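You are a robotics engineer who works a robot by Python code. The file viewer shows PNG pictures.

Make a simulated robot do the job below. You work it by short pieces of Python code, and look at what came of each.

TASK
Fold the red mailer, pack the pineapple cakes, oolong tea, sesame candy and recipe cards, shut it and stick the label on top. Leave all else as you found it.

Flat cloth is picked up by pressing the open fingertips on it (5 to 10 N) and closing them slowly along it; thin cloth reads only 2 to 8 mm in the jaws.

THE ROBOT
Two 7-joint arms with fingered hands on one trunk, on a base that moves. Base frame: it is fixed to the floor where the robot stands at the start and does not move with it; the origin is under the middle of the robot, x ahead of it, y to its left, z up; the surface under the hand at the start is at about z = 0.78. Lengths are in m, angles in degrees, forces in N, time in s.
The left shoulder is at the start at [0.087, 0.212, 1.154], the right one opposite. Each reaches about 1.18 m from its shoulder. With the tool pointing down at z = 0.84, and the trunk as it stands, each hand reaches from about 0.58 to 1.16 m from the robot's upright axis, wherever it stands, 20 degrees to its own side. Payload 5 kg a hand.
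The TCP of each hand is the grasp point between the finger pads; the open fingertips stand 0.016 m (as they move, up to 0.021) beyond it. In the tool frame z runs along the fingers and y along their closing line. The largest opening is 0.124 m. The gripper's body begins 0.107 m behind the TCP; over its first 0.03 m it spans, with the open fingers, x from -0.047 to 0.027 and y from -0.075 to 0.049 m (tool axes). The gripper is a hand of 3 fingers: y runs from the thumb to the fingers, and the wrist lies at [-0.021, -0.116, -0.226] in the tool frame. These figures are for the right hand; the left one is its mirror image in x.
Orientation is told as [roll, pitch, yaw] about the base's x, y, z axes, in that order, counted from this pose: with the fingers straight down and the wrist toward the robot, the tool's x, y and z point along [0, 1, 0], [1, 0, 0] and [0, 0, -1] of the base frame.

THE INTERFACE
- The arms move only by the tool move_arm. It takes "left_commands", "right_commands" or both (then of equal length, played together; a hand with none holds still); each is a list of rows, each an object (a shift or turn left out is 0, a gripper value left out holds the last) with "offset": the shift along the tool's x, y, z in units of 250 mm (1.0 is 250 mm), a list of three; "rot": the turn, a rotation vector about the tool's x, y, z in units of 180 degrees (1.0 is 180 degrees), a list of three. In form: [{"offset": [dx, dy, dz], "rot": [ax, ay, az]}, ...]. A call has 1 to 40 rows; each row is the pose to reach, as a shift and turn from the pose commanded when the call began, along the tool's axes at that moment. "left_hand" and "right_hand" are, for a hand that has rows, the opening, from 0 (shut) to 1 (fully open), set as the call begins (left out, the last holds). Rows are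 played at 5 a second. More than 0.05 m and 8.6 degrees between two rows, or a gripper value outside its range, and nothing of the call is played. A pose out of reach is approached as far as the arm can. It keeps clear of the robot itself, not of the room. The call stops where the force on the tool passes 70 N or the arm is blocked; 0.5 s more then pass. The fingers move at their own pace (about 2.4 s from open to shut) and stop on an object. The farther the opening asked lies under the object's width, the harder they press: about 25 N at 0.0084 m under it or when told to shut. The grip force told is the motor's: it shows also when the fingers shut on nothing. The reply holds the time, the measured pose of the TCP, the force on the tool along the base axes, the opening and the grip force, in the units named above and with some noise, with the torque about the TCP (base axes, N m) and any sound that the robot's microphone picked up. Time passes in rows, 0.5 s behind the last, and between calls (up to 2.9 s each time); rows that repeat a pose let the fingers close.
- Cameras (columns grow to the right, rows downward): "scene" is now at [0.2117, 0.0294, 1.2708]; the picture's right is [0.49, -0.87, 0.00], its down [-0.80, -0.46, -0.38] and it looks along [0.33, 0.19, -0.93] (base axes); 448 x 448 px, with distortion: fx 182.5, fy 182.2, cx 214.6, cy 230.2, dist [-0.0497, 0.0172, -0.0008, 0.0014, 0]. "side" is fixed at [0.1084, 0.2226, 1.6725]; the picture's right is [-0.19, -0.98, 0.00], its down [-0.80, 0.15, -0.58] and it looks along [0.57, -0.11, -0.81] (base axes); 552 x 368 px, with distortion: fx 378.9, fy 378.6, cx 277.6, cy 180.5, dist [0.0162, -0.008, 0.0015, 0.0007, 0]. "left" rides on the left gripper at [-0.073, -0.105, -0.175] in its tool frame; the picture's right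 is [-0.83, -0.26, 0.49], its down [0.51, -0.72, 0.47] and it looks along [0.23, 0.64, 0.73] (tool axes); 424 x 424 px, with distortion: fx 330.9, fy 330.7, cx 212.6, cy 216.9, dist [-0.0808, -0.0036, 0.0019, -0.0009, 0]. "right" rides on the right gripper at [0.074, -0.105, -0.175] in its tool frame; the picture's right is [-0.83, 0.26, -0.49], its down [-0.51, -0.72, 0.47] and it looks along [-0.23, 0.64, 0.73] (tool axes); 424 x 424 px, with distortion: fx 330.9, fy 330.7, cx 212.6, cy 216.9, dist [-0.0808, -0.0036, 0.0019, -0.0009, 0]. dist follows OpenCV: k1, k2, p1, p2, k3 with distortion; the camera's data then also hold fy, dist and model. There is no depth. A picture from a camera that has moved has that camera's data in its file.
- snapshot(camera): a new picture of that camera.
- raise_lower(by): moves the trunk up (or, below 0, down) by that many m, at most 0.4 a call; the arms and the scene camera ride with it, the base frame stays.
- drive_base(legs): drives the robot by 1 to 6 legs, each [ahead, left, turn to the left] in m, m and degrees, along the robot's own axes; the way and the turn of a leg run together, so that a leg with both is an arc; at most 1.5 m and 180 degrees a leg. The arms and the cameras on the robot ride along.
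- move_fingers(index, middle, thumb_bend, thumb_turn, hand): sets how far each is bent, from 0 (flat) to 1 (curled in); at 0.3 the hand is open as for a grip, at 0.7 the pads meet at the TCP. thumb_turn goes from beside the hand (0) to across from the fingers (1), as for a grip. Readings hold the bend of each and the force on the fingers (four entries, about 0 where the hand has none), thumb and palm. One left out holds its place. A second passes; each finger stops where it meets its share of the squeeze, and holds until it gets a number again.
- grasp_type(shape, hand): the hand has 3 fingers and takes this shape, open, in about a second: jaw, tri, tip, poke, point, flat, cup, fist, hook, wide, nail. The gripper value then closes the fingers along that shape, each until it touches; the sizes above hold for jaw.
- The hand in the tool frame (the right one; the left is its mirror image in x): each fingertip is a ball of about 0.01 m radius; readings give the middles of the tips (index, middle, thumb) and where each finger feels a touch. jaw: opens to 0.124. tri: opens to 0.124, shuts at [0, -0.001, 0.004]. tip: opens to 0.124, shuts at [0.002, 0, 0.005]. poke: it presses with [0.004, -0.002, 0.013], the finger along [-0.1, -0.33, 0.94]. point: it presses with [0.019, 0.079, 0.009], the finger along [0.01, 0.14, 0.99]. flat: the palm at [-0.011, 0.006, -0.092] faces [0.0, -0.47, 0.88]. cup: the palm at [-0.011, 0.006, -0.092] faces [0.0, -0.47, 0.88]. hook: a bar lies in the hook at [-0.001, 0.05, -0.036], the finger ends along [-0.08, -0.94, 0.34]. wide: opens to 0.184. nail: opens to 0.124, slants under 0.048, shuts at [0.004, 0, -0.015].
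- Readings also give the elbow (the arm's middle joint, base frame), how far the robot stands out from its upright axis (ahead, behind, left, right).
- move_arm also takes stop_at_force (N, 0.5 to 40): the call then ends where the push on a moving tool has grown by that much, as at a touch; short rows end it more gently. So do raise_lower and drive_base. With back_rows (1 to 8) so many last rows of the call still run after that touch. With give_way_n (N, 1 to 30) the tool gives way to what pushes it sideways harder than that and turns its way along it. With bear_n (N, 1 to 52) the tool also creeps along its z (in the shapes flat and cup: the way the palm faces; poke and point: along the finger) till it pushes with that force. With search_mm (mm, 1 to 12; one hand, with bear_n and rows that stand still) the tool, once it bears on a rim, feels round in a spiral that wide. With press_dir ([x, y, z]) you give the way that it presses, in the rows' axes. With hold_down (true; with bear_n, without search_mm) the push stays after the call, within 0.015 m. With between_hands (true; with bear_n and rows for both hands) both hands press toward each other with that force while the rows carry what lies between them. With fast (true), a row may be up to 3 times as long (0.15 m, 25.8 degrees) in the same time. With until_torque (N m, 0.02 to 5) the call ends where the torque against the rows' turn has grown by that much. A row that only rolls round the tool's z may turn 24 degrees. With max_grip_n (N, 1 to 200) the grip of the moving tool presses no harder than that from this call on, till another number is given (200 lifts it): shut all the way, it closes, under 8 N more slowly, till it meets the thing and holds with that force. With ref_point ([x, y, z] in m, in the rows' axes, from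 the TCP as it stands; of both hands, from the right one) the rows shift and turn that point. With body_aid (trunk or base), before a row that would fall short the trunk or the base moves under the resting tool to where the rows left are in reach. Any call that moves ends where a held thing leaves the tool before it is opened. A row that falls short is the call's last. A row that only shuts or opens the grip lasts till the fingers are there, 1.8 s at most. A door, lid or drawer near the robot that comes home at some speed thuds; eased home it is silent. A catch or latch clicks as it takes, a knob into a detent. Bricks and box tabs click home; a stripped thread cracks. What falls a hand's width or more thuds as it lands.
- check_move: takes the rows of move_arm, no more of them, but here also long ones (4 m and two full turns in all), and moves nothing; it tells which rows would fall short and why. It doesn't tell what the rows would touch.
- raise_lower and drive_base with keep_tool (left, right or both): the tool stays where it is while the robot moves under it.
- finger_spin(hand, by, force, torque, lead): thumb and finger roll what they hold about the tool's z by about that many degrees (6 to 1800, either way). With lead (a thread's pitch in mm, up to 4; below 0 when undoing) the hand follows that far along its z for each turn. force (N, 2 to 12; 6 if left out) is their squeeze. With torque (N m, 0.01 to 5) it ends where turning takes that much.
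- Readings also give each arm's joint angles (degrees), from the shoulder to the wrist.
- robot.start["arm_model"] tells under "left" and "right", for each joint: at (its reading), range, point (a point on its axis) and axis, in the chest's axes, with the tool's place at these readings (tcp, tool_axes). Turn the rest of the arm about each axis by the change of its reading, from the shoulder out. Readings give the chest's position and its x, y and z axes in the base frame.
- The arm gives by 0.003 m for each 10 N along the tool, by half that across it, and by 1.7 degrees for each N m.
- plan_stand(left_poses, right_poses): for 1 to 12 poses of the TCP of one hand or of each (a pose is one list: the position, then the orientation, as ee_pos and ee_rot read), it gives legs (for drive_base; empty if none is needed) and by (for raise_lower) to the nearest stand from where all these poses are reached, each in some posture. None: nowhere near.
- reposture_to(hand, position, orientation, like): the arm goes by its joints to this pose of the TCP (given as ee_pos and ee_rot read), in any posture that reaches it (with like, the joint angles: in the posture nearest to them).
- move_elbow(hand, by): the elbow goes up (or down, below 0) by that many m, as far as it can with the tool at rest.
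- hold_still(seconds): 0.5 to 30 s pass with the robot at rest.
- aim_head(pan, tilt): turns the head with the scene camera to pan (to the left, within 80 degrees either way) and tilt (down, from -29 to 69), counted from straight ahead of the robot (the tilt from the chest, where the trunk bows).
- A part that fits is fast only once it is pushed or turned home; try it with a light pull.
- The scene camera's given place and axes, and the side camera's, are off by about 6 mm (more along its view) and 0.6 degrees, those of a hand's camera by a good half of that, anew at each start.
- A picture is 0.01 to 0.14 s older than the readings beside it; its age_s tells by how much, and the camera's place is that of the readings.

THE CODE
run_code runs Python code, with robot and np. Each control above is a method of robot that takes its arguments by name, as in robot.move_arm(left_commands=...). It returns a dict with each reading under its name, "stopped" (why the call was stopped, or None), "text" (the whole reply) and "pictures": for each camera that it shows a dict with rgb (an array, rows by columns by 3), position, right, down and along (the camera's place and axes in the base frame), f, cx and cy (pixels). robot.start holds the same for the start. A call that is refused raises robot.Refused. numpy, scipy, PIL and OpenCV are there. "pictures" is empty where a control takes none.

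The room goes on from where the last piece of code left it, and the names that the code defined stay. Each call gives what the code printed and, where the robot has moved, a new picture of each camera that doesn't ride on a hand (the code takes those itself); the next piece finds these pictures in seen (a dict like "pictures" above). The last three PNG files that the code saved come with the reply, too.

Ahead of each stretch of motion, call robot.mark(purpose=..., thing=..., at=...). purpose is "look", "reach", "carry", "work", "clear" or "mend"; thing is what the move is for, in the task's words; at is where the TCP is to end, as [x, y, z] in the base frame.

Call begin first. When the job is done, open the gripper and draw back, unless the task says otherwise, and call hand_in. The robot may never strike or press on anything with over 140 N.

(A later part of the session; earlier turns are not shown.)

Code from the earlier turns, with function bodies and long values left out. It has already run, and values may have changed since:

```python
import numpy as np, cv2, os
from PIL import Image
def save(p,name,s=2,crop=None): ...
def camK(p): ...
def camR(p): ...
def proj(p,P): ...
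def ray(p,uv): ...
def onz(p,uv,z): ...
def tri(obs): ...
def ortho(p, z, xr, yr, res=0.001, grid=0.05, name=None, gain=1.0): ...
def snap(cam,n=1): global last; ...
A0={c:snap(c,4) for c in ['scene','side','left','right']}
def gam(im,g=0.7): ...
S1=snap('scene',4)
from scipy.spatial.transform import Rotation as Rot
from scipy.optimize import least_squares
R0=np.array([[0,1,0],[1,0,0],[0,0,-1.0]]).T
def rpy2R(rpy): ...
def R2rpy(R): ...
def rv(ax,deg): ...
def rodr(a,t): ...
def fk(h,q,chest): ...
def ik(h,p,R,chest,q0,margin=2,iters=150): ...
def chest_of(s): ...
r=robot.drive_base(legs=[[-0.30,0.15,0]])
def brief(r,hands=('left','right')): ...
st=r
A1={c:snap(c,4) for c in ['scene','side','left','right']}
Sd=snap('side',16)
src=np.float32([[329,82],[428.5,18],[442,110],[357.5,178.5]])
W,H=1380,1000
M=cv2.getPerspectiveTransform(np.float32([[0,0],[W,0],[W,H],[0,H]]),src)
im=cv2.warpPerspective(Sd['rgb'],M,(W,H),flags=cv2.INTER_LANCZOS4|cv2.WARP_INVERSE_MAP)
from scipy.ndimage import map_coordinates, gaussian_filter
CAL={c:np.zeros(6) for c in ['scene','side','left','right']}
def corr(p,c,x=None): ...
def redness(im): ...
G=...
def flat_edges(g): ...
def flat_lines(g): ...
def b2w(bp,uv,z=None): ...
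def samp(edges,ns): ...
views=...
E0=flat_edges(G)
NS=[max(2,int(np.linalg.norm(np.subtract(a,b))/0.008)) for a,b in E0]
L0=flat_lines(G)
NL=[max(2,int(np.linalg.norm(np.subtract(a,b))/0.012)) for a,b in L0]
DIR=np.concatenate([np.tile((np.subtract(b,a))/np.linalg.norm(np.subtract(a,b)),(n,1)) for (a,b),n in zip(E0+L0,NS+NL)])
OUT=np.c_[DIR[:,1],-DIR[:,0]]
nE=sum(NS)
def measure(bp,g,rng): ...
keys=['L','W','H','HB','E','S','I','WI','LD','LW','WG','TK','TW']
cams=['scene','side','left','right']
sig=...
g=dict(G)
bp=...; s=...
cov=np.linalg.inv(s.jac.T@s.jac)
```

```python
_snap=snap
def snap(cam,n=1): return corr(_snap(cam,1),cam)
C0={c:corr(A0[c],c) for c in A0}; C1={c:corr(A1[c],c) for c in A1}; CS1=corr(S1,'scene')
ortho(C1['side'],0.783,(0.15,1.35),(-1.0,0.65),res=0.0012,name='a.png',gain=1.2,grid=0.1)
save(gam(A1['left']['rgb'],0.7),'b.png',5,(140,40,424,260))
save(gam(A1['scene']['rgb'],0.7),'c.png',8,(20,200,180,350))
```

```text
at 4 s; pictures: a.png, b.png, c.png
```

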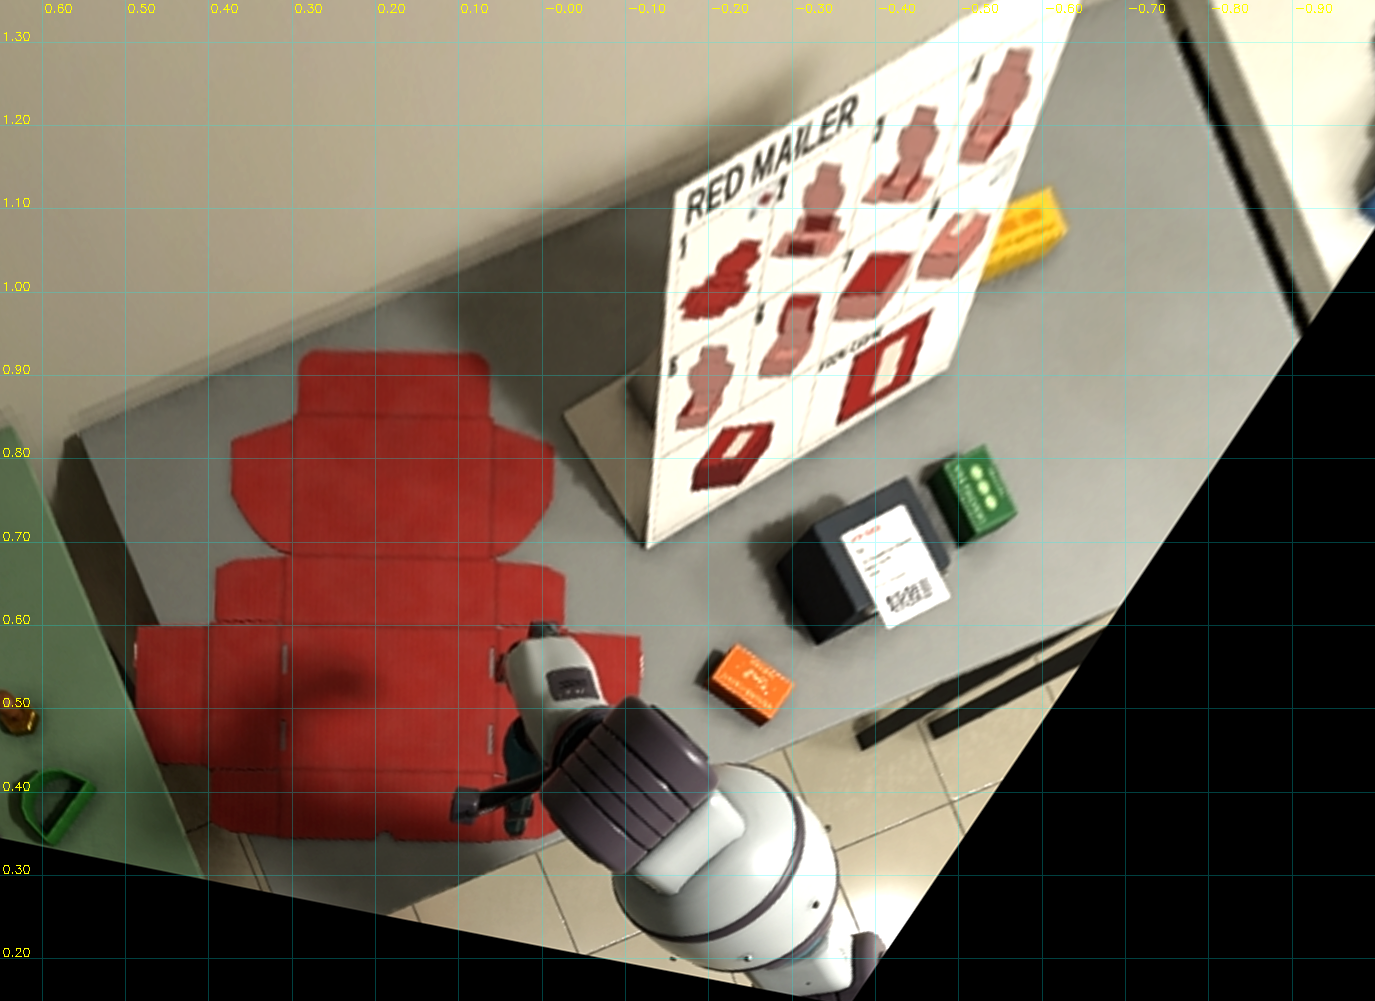

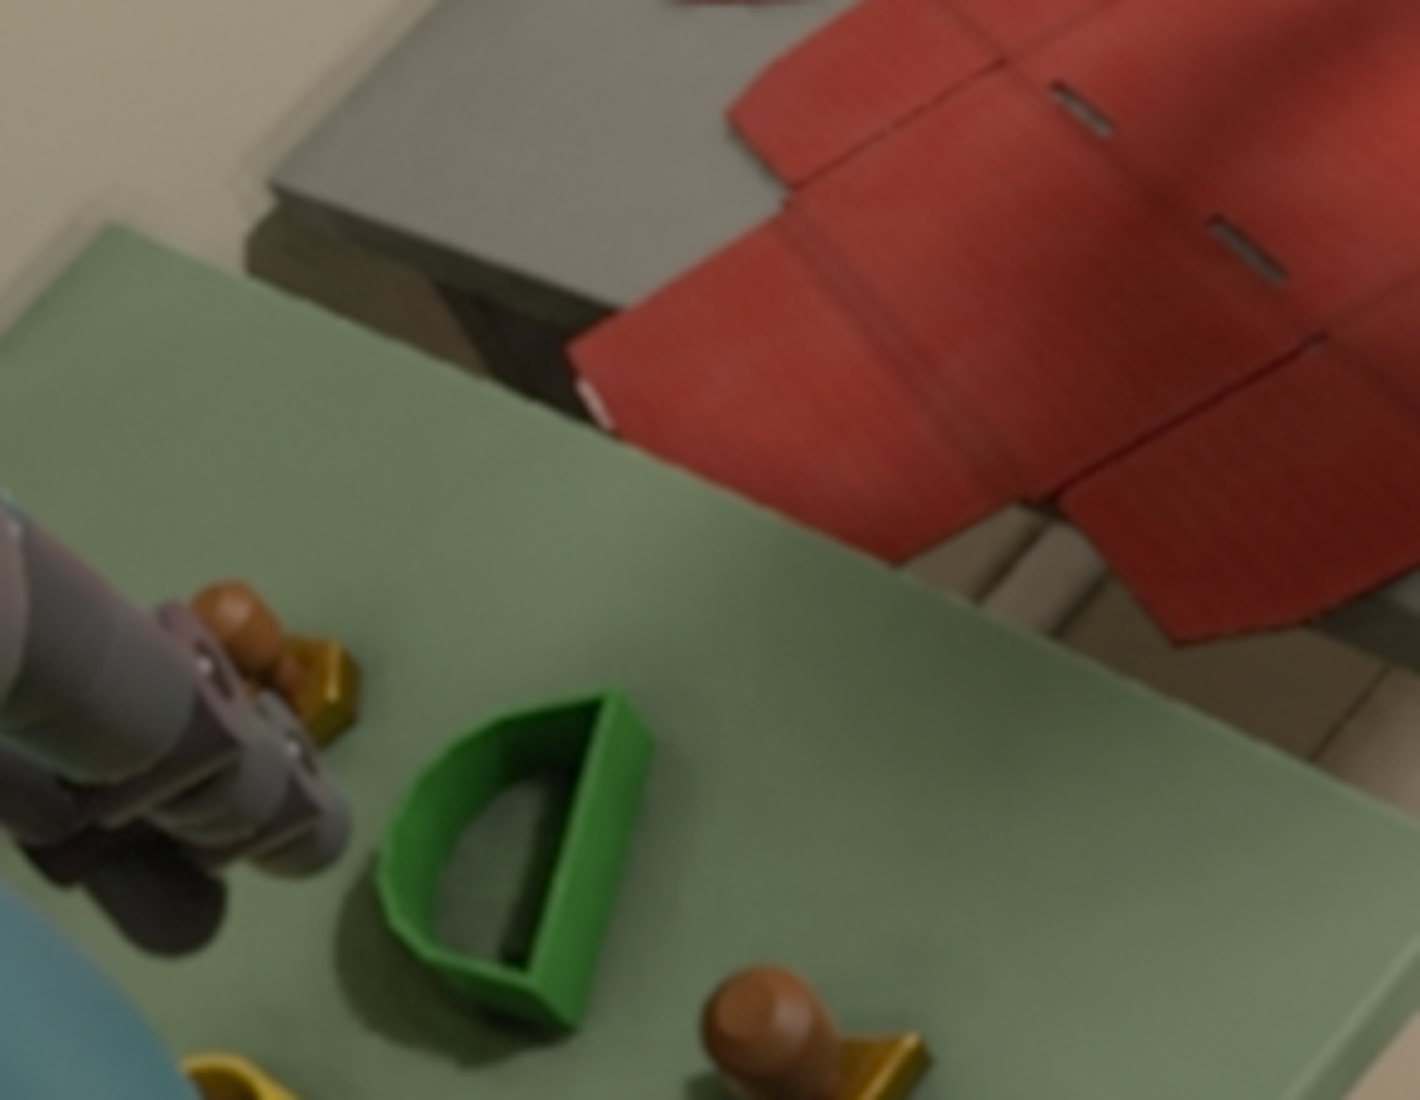

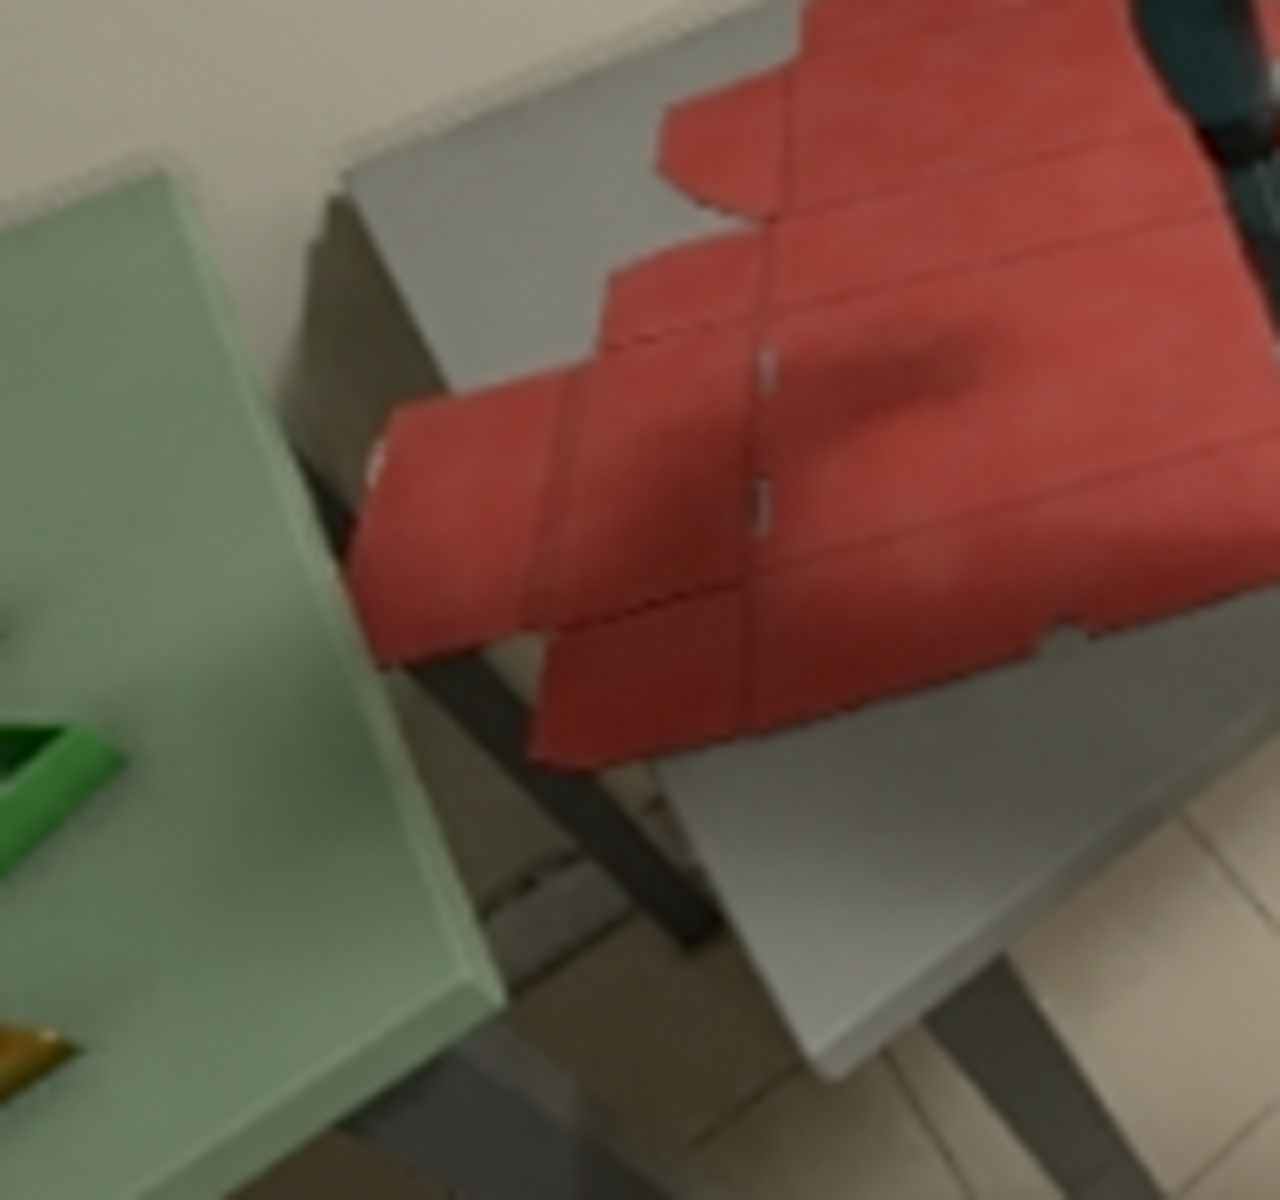

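```python
def cp(X,Y,x0,y0,s): return (x0+(X+0.5)/s-0.5,y0+(Y+0.5)/s-0.5)
print('green far',tri([(C1['left'],cp(115,222,140,40,5)),(C1['scene'],cp(158,170,20,200,8)),(C1['side'],(86.5,181))]))
print('green near top',tri([(C1['scene'],cp(467,972,20,200,8)),(C0['scene'],cp(278,557,0,0,2.5))]))
print('green near bot',tri([(C1['scene'],cp(506,1000,20,200,8)),(C0['scene'],cp(294,562,0,0,2.5))]))
print('grey far left',tri([(C1['left'],cp(268,186,140,40,5)),(C1['scene'],cp(343,180,20,200,8)),(C0['scene'],cp(355,42,120,95,6))]))
print('grey near left',tri([(C1['scene'],cp(815,1055,20,200,8)),(C0['scene'],cp(82,970,120,95,6))]))
print(onz(C0['scene'],[cp(82,970,120,95,6),cp(700,1052,120,95,6),cp(1300,1113,120,95,6)],0.782))
print(onz(C1['side'],[(551,169),(420,270),(450,24)],0.782))
print(onz(C1['scene'],[cp(815,1055,20,200,8),cp(835,1082,20,200,8)],0.782))
import time
t0=time.time(); print(ik('right',np.array([0.5,0.1,0.8]),rpy2R([0,0,0]),chest_of(st),st['right_joint angles'])[:2],time.time()-t0)
```

```text
green far (array([0.80349404, 0.61886722, 0.822888  ]), [array([-1. , -0.4]), array([0.2, 0.3]), array([0.5, 0.1])])
green near top (array([0.25656003, 0.38808247, 0.82413604]), [array([0.1, 0. ]), array([-0.1, -0.1])])
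green near bot (array([0.2641448 , 0.39426547, 0.78779112]), [array([-0.1, -0. ]), array([0., 0.])])
grey far left (array([0.83434916, 0.55744555, 0.77702808]), [array([-0.1,  0.1]), array([-0.2, -0.4]), array([0. , 0.5])])
grey near left (array([0.21151273, 0.29614244, 0.77752259]), [array([-0.2, -0.1]), array([0.1, 0.2])])
[[ 0.21175553  0.29446417  0.782     ]
 [ 0.31850086  0.02734185  0.782     ]
 [ 0.42290333 -0.2194407   0.782     ]]
[[ 0.61692706 -0.68861211  0.782     ]
 [ 0.39843078 -0.18774987  0.782     ]
 [ 1.36603232 -0.73975925  0.782     ]]
[[0.20898061 0.29405585 0.782     ]
 [0.19746458 0.28791166 0.782     ]]
(array([ 77.27093481,  25.05866852, -45.46524676, 104.28126242,
        22.67643709, -91.4652074 ,  47.36821121]), np.float64(1.0729509379163399e-06)) 0.005388498306274414
at 4 s; pictures: none, as the robot has not moved
```

```python
robot.mark(purpose='reach',thing='red mailer (working posture)',at=st['right_ee_pos'])
r=robot.raise_lower(by=0.18,keep_tool='both')
brief(r); print(r['chest position'],r['chest axes'],r['trunk travel left (down, up)'],r['robot x, y, heading'])
r=robot.aim_head(pan=0,tilt=42)
st=r
print(r['head pan, tilt'])
```

```text
t 7.6 stopped: None
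left pos [0.2143, 0.5719, 0.9756] rot [0.0, 0.2, 0.4] F [0.2, 0.6, -0.4] T [0.03, -0.02, -0.01] gap 0.1236 gf 0.2 ff [0.0, 0.0, 0.1, 0.0, 0.0, 0.1] 
   q [7.5, 41.0, 16.0, 130.0, 40.3, -86.2, 15.3] elbow [-0.2772, 0.6816, 0.9845]
right pos [0.3791, 0.0729, 0.9644] rot [0.0, 0.0, 0.6] F [-0.2, -0.5, 0.8] T [0.01, -0.01, 0.0] gap 0.1238 gf 0.1 ff [0.0, 0.0, 0.1, 0.0, 0.1, 0.0] 
   q [55.6, 32.8, -48.6, 114.6, 24.0, -91.2, 53.0] elbow [0.0329, -0.2973, 1.0431]
[-0.2815, 0.1494, 1.3493] [[0.9662, 0.0092, -0.2576], [-0.0095, 1.0, 0.0], [0.2576, 0.0024, 0.9663]] [-0.527, 0.036] [-0.2959, 0.15, 0.5]
[-0.1, 42.1]
at 9 s; pictures: scene, side
```

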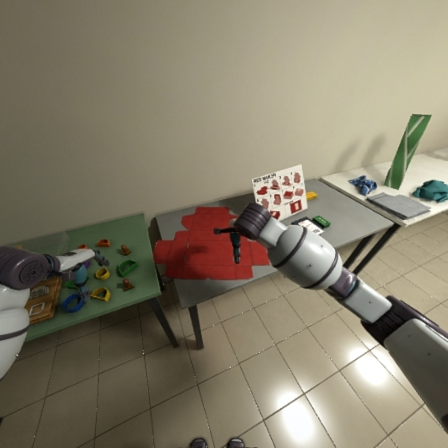

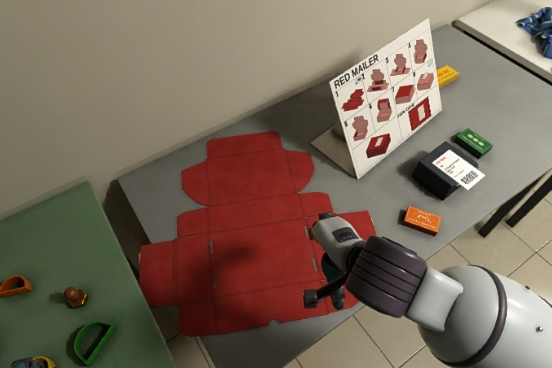

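```python
from scipy.spatial.transform import Slerp
def meas(h,s=None):
    s=st if s is None else s
    return np.array(s[h+'_ee_pos'],float),rpy2R(s[h+'_ee_rot'])
CMD={h:meas(h) for h in ['left','right']}
def ang(Ra,Rb): return np.degrees(np.linalg.norm(Rot.from_matrix(Ra.T@Rb).as_rotvec()))
def lerp(a,b,t):
    return (a[0]+(b[0]-a[0])*t, a[1]@Rot.from_rotvec(Rot.from_matrix(a[1].T@b[1]).as_rotvec()*t).as_matrix())
def dense(start,wps,blend=0.3):
    P=[start]+[(np.array(p,float),R) for p,R in wps]; out=[P[0]]
    for i in range(1,len(P)):
        a=out[-1]
        if i<len(P)-1 and blend>0:
            e=lerp(P[i],P[i-1],blend); f=lerp(P[i],P[i+1],blend)
            out+=[lerp(a,e,t) for t in np.linspace(0,1,9)[1:]]
            out+=[lerp(lerp(e,P[i],t),lerp(P[i],f,t),t) for t in np.linspace(0,1,9)[1:]]
        else: out+=[lerp(a,P[i],t) for t in np.linspace(0,1,9)[1:]]
    return out
def cost(D,step,astep):
    return np.r_[0,np.cumsum([max(np.linalg.norm(a[0]-b[0])/step,ang(a[1],b[1])/astep,1e-9) for a,b in zip(D[:-1],D[1:])])]
def resample(D,c,n,ease=True):
    w=np.ones(n)
    if ease and n>=4: w[0]=0.55; w[-1]=0.45
    s=np.cumsum(w)/w.sum()*c[-1]; out=[]
    for x in s:
        k=min(max(np.searchsorted(c,x)-1,0),len(D)-2); out.append(lerp(D[k],D[k+1],min(1,(x-c[k])/(c[k+1]-c[k]))))
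    return out
def torows(h,poses,base=None):
    p0,Rr=CMD[h] if base is None else base
    return [{'offset':(Rr.T@(p-p0)/0.25).tolist(),'rot':(Rot.from_matrix(Rr.T@R).as_rotvec()/np.pi).tolist()} for p,R in poses]
def plan(left=None,right=None,step=0.04,astep=7.5,blend=0.3,ease=True,nmin=1,hold=0):
    W={h:w for h,w in (('left',left),('right',right)) if w is not None}
    D={h:dense(CMD[h],w,blend) for h,w in W.items()}; C={h:cost(D[h],step,astep) for h in D}
    cm=max(c[-1] for c in C.values()); n=max(nmin,int(np.ceil(cm)))
    if ease and n>=4: n=max(n,int(np.ceil(cm+1)))
    PP={h:resample(D[h],C[h],n,ease) for h in D}
    return {h:v+[v[-1]]*hold for h,v in PP.items()}
def play(PP,quiet=False,**kw):
    global st
    n=len(next(iter(PP.values())))
    for i in range(0,n,40):
        args={h+'_commands':torows(h,v[i:i+40]) for h,v in PP.items()}
        r=robot.move_arm(**args,**kw); st=r
        for h,v in PP.items():
            tgt=v[i:i+40][-1]; m=meas(h)
            if r['stopped'] or 'bear_n' in kw or 'give_way_n' in kw or 'body_aid' in kw or np.linalg.norm(m[0]-tgt[0])>0.008 or ang(m[1],tgt[1])>3:
                CMD[h]=m
                if not(r['stopped'] or 'bear_n' in kw): print('!! off target',h,(m[0]-tgt[0]).round(4),round(ang(m[1],tgt[1]),1))
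            else: CMD[h]=tgt
        if r['stopped']: break
    if not quiet: brief(r,list(PP))
    return r
def move(left=None,right=None,step=0.04,astep=7.5,blend=0.3,ease=True,nmin=1,hold=0,**kw):
    return play(plan(left,right,step,astep,blend,ease,nmin,hold),**kw)
def check(left=None,right=None):
    for h,w in (('left',left),('right',right)):
        if w is None: continue
        r=robot.check_move(**{h+'_commands':torows(h,[(np.array(p,float),R) for p,R in w])}); print(h,':',r['text'])
def O(yaw=0,pitch=0,roll=0):
    # pitch>0: fingers swing forward (toward the yawed heading); roll about that heading
    return rv([0,0,1],yaw)@rv([1,0,0],roll)@rv([0,1,0],-pitch)@R0
def tips(h,s=None):
    s=st if s is None else s
    p,R=meas(h,s); return p+np.array(s[h+'_fingertips'])@R.T
def at(pt,R,local): return (np.array(pt,float)-R@np.array(local,float),R)
def simik(h,poses,q=None,pr=True):
    q=np.array(st[h+'_joint angles']) if q is None else q
    for p,R in poses:
        q,e,pts=ik(h,np.array(p),R,chest_of(st),q)
        if pr: print(np.round(p,3),'q',q.round(0),'err %.4f'%e,'elbow',pts[3].round(2),'wrist',pts[5].round(2))
    return q
Lw=[((0.50,0.30,0.93),O(-70)),((0.565,0.215,0.80),O(-85)),((0.47,0.135,0.80),O(-85)),((0.60,0.36,0.79),O(-90)),((0.45,0.36,0.86),O(-90))]
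Rw=[((0.10,0.10,0.80),O(0)),((0.125,0.12,0.735),O(0)),((0.23,0.12,0.83),O(0)),((0.33,0.19,0.85),O(0)),((0.33,0.19,0.95),O(0))]
check(Lw,Rw); simik('left',Lw); simik('right',Rw)
```

```text
left : left hand would fall short: row 4 (row 4: the arm is stretched; short by 0.049 m and 1.0 degrees; another posture of the arm reaches the last pose; with body_aid the robot looks for a place from which the rows are in reach)
left fingertips at the last pose, as now bent (base frame): [[0.443, 0.289, 0.857], [0.468, 0.289, 0.856], [0.452, 0.432, 0.858]]
right : every row is in reach
right fingertips at the last pose, as now bent (base frame): [[0.402, 0.199, 0.947], [0.403, 0.174, 0.946], [0.259, 0.19, 0.949]]
[0.5  0.3  0.93] q [ 60.  24. -29.  76.  66. -82. -47.] err 0.0000 elbow [0.07 0.54 1.05] wrist [0.48 0.42 1.16]
[0.565 0.215 0.8  ] q [ 70.   7. -35.  35.  69. -75. -79.] err 0.0001 elbow [0.15 0.41 1.1 ] wrist [0.58 0.33 1.03]
[0.47  0.135 0.8  ] q [ 58.  11. -38.  64.  64. -76. -61.] err 0.0000 elbow [0.08 0.44 1.02] wrist [0.48 0.25 1.03]
[0.6  0.36 0.79] q [  82.    8.  -35.    5.   73.  -78. -106.] err 0.0271 elbow [0.17 0.43 1.16] wrist [0.59 0.47 1.02]
[0.45 0.36 0.86] q [  84.    9.  -40.    4.   80.  -93. -104.] err 0.1021 elbow [0.19 0.42 1.2 ] wrist [0.6  0.5  1.04]
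[0.1 0.1 0.8] q [ 29.  39. -64. 134.  -6. -90.  71.] err 0.0000 elbow [-0.15 -0.34  0.97] wrist [-0.02  0.08  1.03]
[0.125 0.12  0.735] q [ 29.  36. -66. 124.  -8. -83.  72.] err 0.0000 elbow [-0.15 -0.32  0.95] wrist [0.01 0.1  0.96]
[0.23 0.12 0.83] q [ 40.  33. -59. 124.   6. -89.  64.] err 0.0000 elbow [-0.07 -0.3   0.97] wrist [0.11 0.1  1.06]
[0.33 0.19 0.85] q [ 49.  22. -58. 109.   9. -89.  61.] err 0.0000 elbow [ 0.01 -0.21  0.98] wrist [0.21 0.17 1.08]
[0.33 0.19 0.95] q [ 54.  21. -54. 115.  14. -99.  59.] err 0.0002 elbow [ 0.05 -0.2   1.  ] wrist [0.21 0.17 1.18]
at 9 s; pictures: scene, side
```

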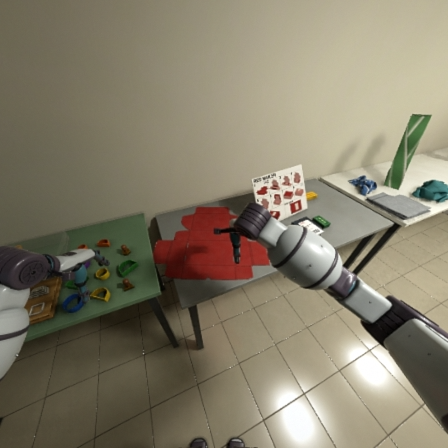

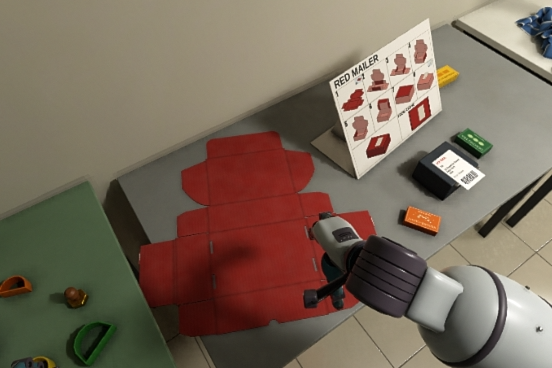

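```python
robot.mark(purpose='reach',thing='red mailer base',at=[0.5525,0.219,0.799])
r=move(left=[((0.40,0.39,0.96),O(-45)),((0.5525,0.219,0.88),O(-75)),((0.5525,0.219,0.812),O(-75))],
       right=[((0.17,0.07,0.93),O(0)),((0.08,0.09,0.85),O(0))],left_hand=0.7)
print(tips('left').round(4),st['left_fingertips'])
r=move(left=[((0.5525,0.219,0.790),O(-75))],step=0.003,ease=False,stop_at_force=4)
print(tips('left').round(4),st['left_fingertips'])
B={c:snap(c) for c in ['left','right','side']}
save(gam(B['left']['rgb'],0.7),'a.png',2.5); save(gam(B['right']['rgb'],0.7),'b.png',2.5)
```

```text
t 12.5 stopped: None
left pos [0.5549, 0.2207, 0.8126] rot [0.1, -0.2, -74.9] F [1.1, -0.2, 0.0] T [-0.02, 0.0, -0.01] gap 0.0876 gf 0.1 ff [0.1, 0.0, 0.1, 0.0, 0.0, 0.0] 
   q [64.0, 10.9, -31.7, 49.6, 63.1, -73.4, -64.3] elbow [0.1123, 0.4354, 1.0579]
right pos [0.0793, 0.0896, 0.8527] rot [-0.1, 0.0, 0.0] F [-0.5, -0.4, 0.0] T [0.0, 0.0, 0.01] gap 0.1238 gf 0.1 ff [0.0, 0.1, 0.1, 0.0, 0.1, 0.0] 
   q [30.0, 40.8, -63.9, 141.5, -4.0, -96.6, 70.5] elbow [-0.1429, -0.3492, 0.9807]
  >> left joints allow a turn about the tool's z of: [30.0, -180.0]
  >> right joints allow a turn about the tool's z of: [50.0, -310.0]
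[[0.5608 0.1668 0.809 ]
 [0.5829 0.1733 0.8076]
 [0.5407 0.2731 0.8083]] [[-0.0084, 0.0536, 0.0038], [0.0147, 0.053, 0.0052], [-0.0001, -0.0543, 0.0041]]
t 14.5 stopped: stopped in row 8 (left hand): the force on the tool changed by as much as was asked; the commanded pose now lies on the row's line, as far along as the tool got
left pos [0.5545, 0.2191, 0.7991] rot [0.2, -0.2, -74.9] F [0.0, 0.3, 0.7] T [-0.03, -0.02, 0.0] gap 0.0876 gf 0.0 ff [0.0, 0.6, 0.1, 0.0, 0.0, 0.1] 
   q [64.0, 10.3, -31.6, 47.6, 63.1, -72.3, -65.8] elbow [0.1129, 0.432, 1.0598]
  >> left joints allow a turn about the tool's z of: [20.0, -170.0]
  >> stopped in row 8 (left hand): the force on the tool changed by as much as was asked; the commanded pose now lies on the row's line, as far along as the tool got
[[0.5604 0.1652 0.7955]
 [0.5839 0.1716 0.7945]
 [0.54   0.2731 0.795 ]] [[-0.0084, 0.0536, 0.0038], [0.016, 0.0535, 0.0048], [0.0, -0.0559, 0.0039]]
at 14 s; pictures: scene, side, a.png, b.png
```

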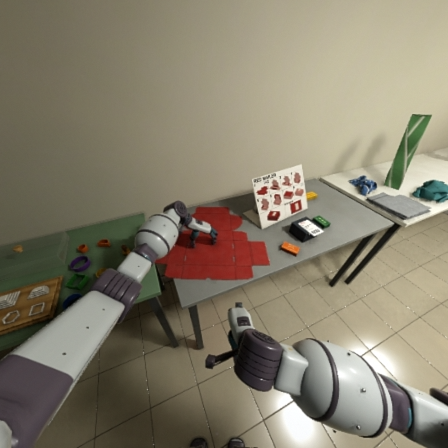

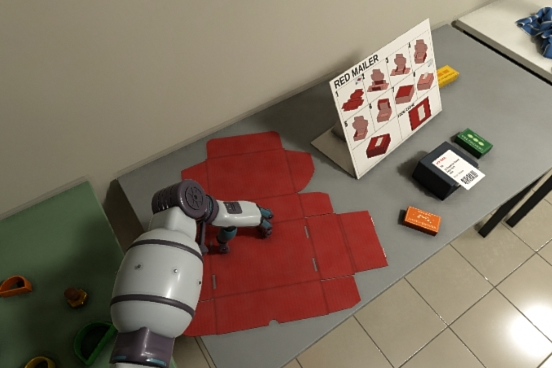

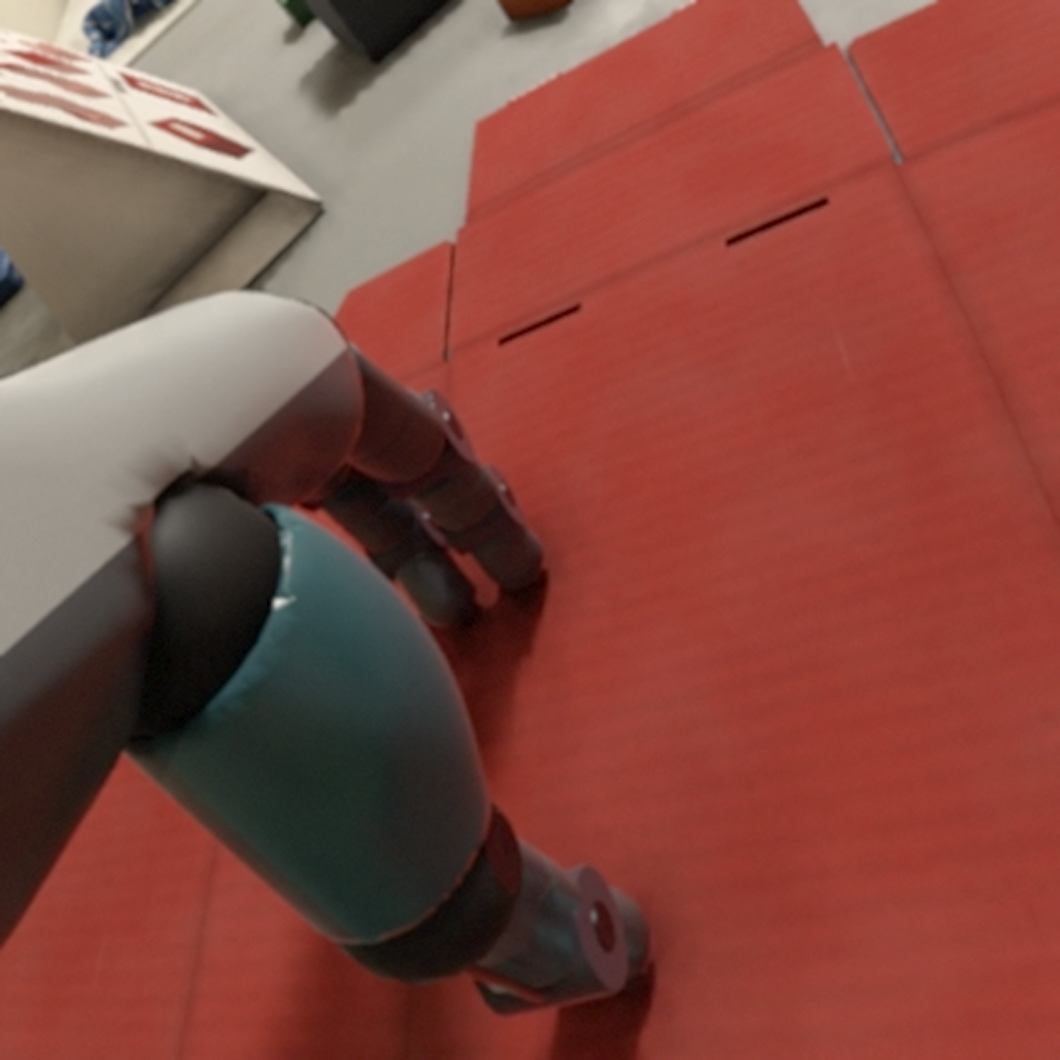

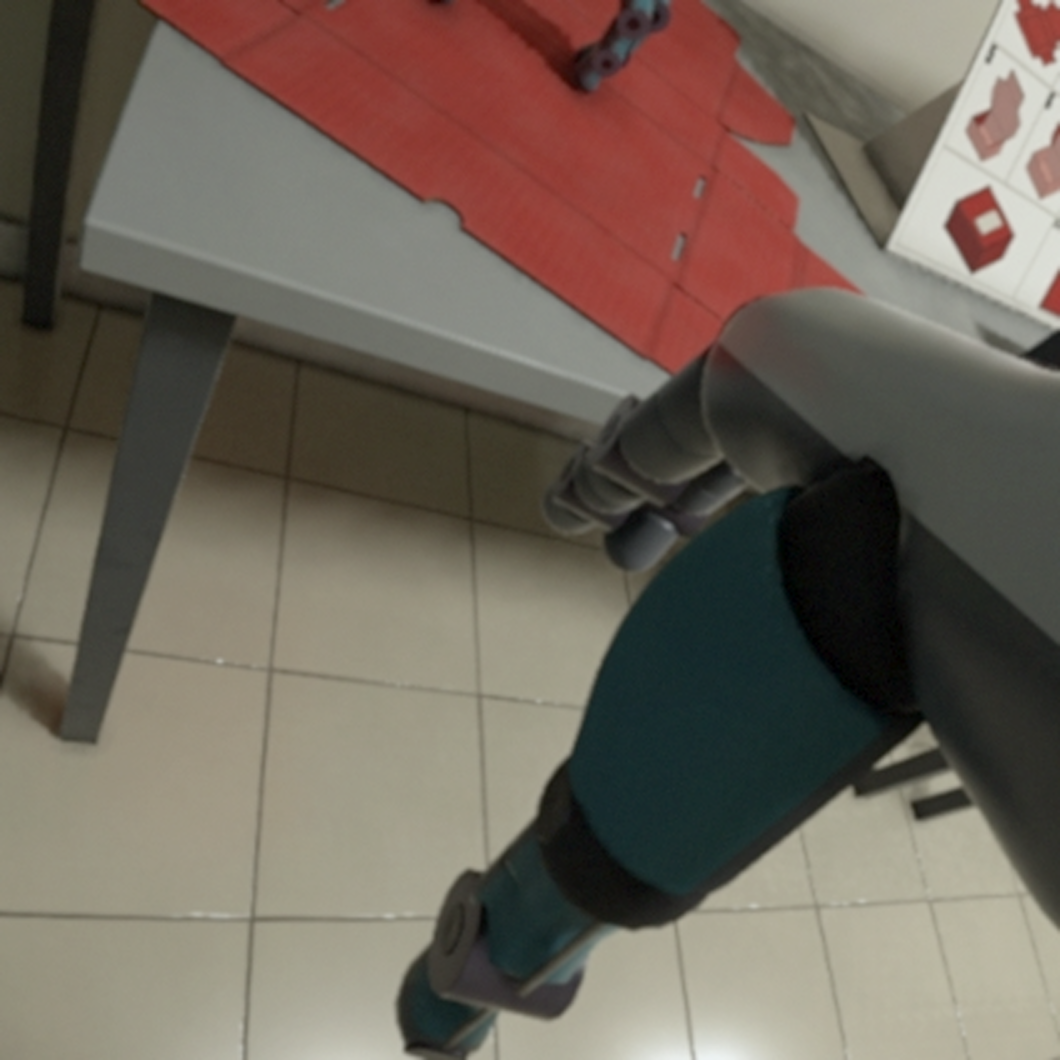

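```python
p,R=CMD['left']
tgt=p+np.array([-0.096,-0.082,0])
robot.mark(purpose='work',thing='red mailer: slide it to the table edge',at=tgt.tolist())
PP=plan(left=[(p+np.array([-0.052,-0.037,0]),R),(tgt,R)],step=0.014)
PP['left']=[(p,R)]*3+PP['left']+[(tgt,R)]
r=play(PP,bear_n=6,hold_down=True)
print(tips('left').round(4),st['left_fingertips'])
B={c:snap(c) for c in ['left','right','side']}
ortho(B['side'],0.784,(0.15,0.9),(-0.35,0.55),res=0.0008,name='a.png',gain=1.3)
save(gam(B['right']['rgb'],0.7),'b.png',2.5)
```

```text
t 17.7 stopped: None
left pos [0.4608, 0.1371, 0.7975] rot [0.5, -0.4, -74.7] F [1.1, 1.3, 3.5] T [-0.02, -0.06, 0.04] gap 0.0856 gf 0.1 ff [0.0, 3.1, 0.1, 0.0, 1.0, 0.0] 
   q [52.9, 11.8, -34.5, 71.3, 56.8, -72.9, -49.9] elbow [0.0481, 0.4415, 0.99]
  >> left joints allow a turn about the tool's z of: [80.0, -130.0]
[[0.4669 0.0832 0.794 ]
 [0.4904 0.0897 0.7932]
 [0.4454 0.1899 0.7943]] [[-0.0084, 0.0536, 0.0038], [0.016, 0.0535, 0.0048], [-0.0009, -0.055, 0.0028]]
at 18 s; pictures: scene, side, a.png, b.png
```

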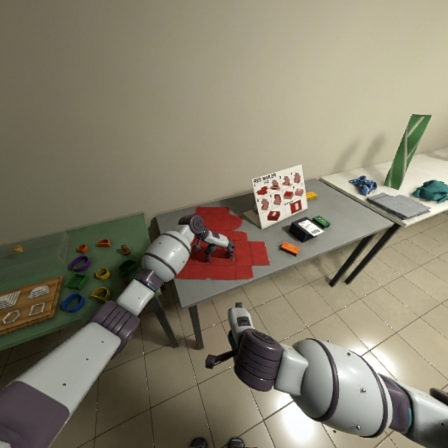

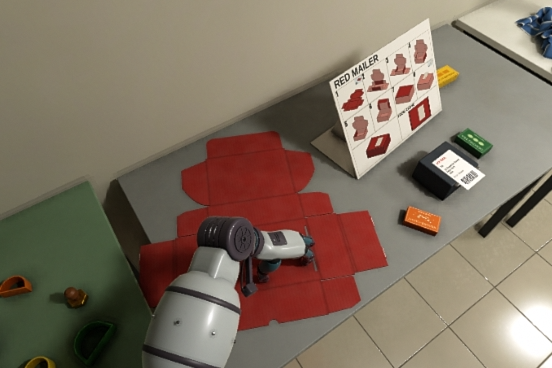

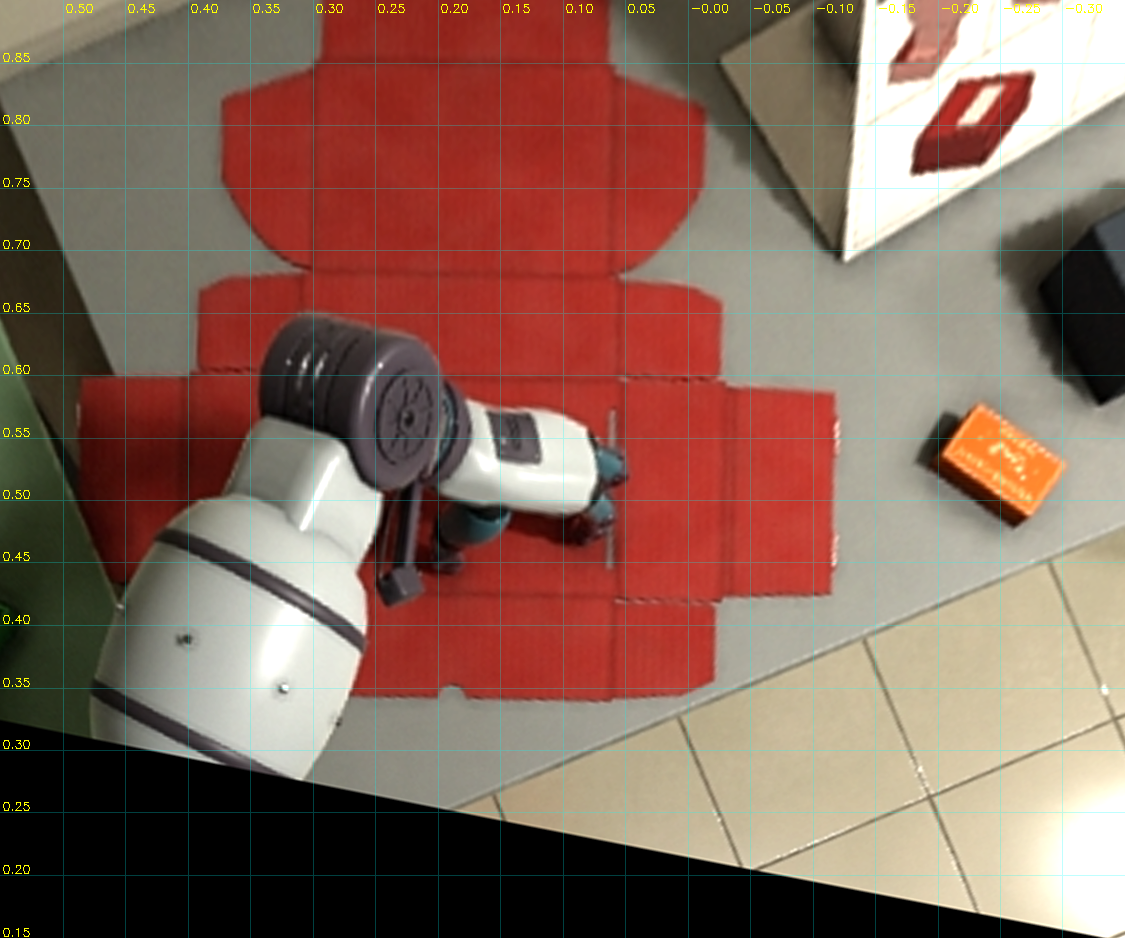

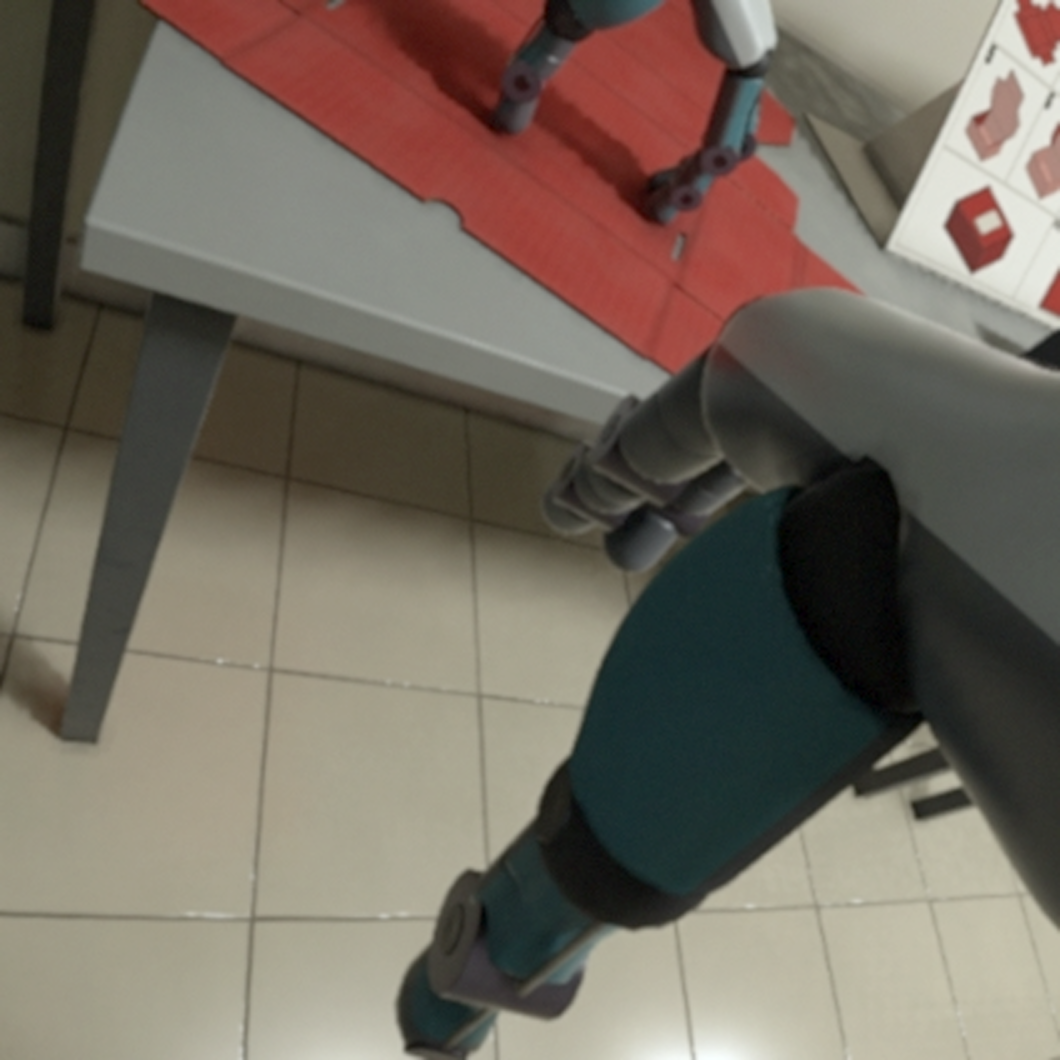

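```python
save(gam(B['right']['rgb'],0.6),'a.png',9,(150,0,310,110))
save(gam(B['left']['rgb'],0.55),'b.png',5,(130,170,300,424))
print(st['text'])
```

```text
time_s: 17.7
left_ee_pos: [0.4608, 0.1371, 0.7975]
left_ee_rot: [0.5, -0.4, -74.7]
left_ft_force: [1.1, 1.3, 3.5]
left_still pressing with: 6
left_ft_torque: [-0.02, -0.06, 0.04]
left_finger_gap: 0.0856
left_gripper_force: 0.1
left_shape: jaw
left_bend: [0.42, 0.42, 0.43, 0.99]
left_finger forces: [0.0, 3.1, 0.1, 0.0, 1.0, 0.0]
left_fingertips: [[-0.0084, 0.0536, 0.0038], [0.016, 0.0535, 0.0048], [-0.0009, -0.055, 0.0028]]
left_touch: [-, [0.0099, 0.0526, 0.0164], [-0.0056, -0.0614, 0.0152]]
left_joint angles: [52.9, 11.8, -34.5, 71.3, 56.8, -72.9, -49.9]
left_elbow: [0.0481, 0.4415, 0.99]
right_ee_pos: [0.0788, 0.0898, 0.8527]
right_ee_rot: [-0.1, 0.0, 0.0]
right_ft_force: [-1.1, 0.6, -0.4]
right_ft_torque: [0.02, 0.0, -0.05]
right_finger_gap: 0.1238
right_gripper_force: 0.0
right_shape: jaw
right_bend: [0.3, 0.3, 0.3, 0.97]
right_finger forces: [0.0, 0.1, 0.1, 0.0, 0.0, 0.1]
right_fingertips: [[0.009, 0.071, 0.0045], [-0.0155, 0.0717, 0.0048], [-0.0002, -0.0715, 0.0015]]
right_joint angles: [30.0, 40.8, -63.9, 141.5, -4.0, -96.6, 70.5]
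right_elbow: [-0.1429, -0.3492, 0.9807]
left joints allow a turn about the tool's z of: [80.0, -130.0]
trunk travel left (down, up): [-0.527, 0.036]
robot x, y, heading: [-0.2958, 0.15, 0.5]
stands out: [0.809, 0.26, 0.381, 0.589]
chest position: [-0.282, 0.1495, 1.3496]
chest axes: [[0.9665, 0.0091, -0.2564], [-0.0094, 1.0, -0.0001], [0.2564, 0.0025, 0.9666]]
head pan, tilt: [-0.1, 42.1]
at 18 s; pictures: a.png, b.png
```

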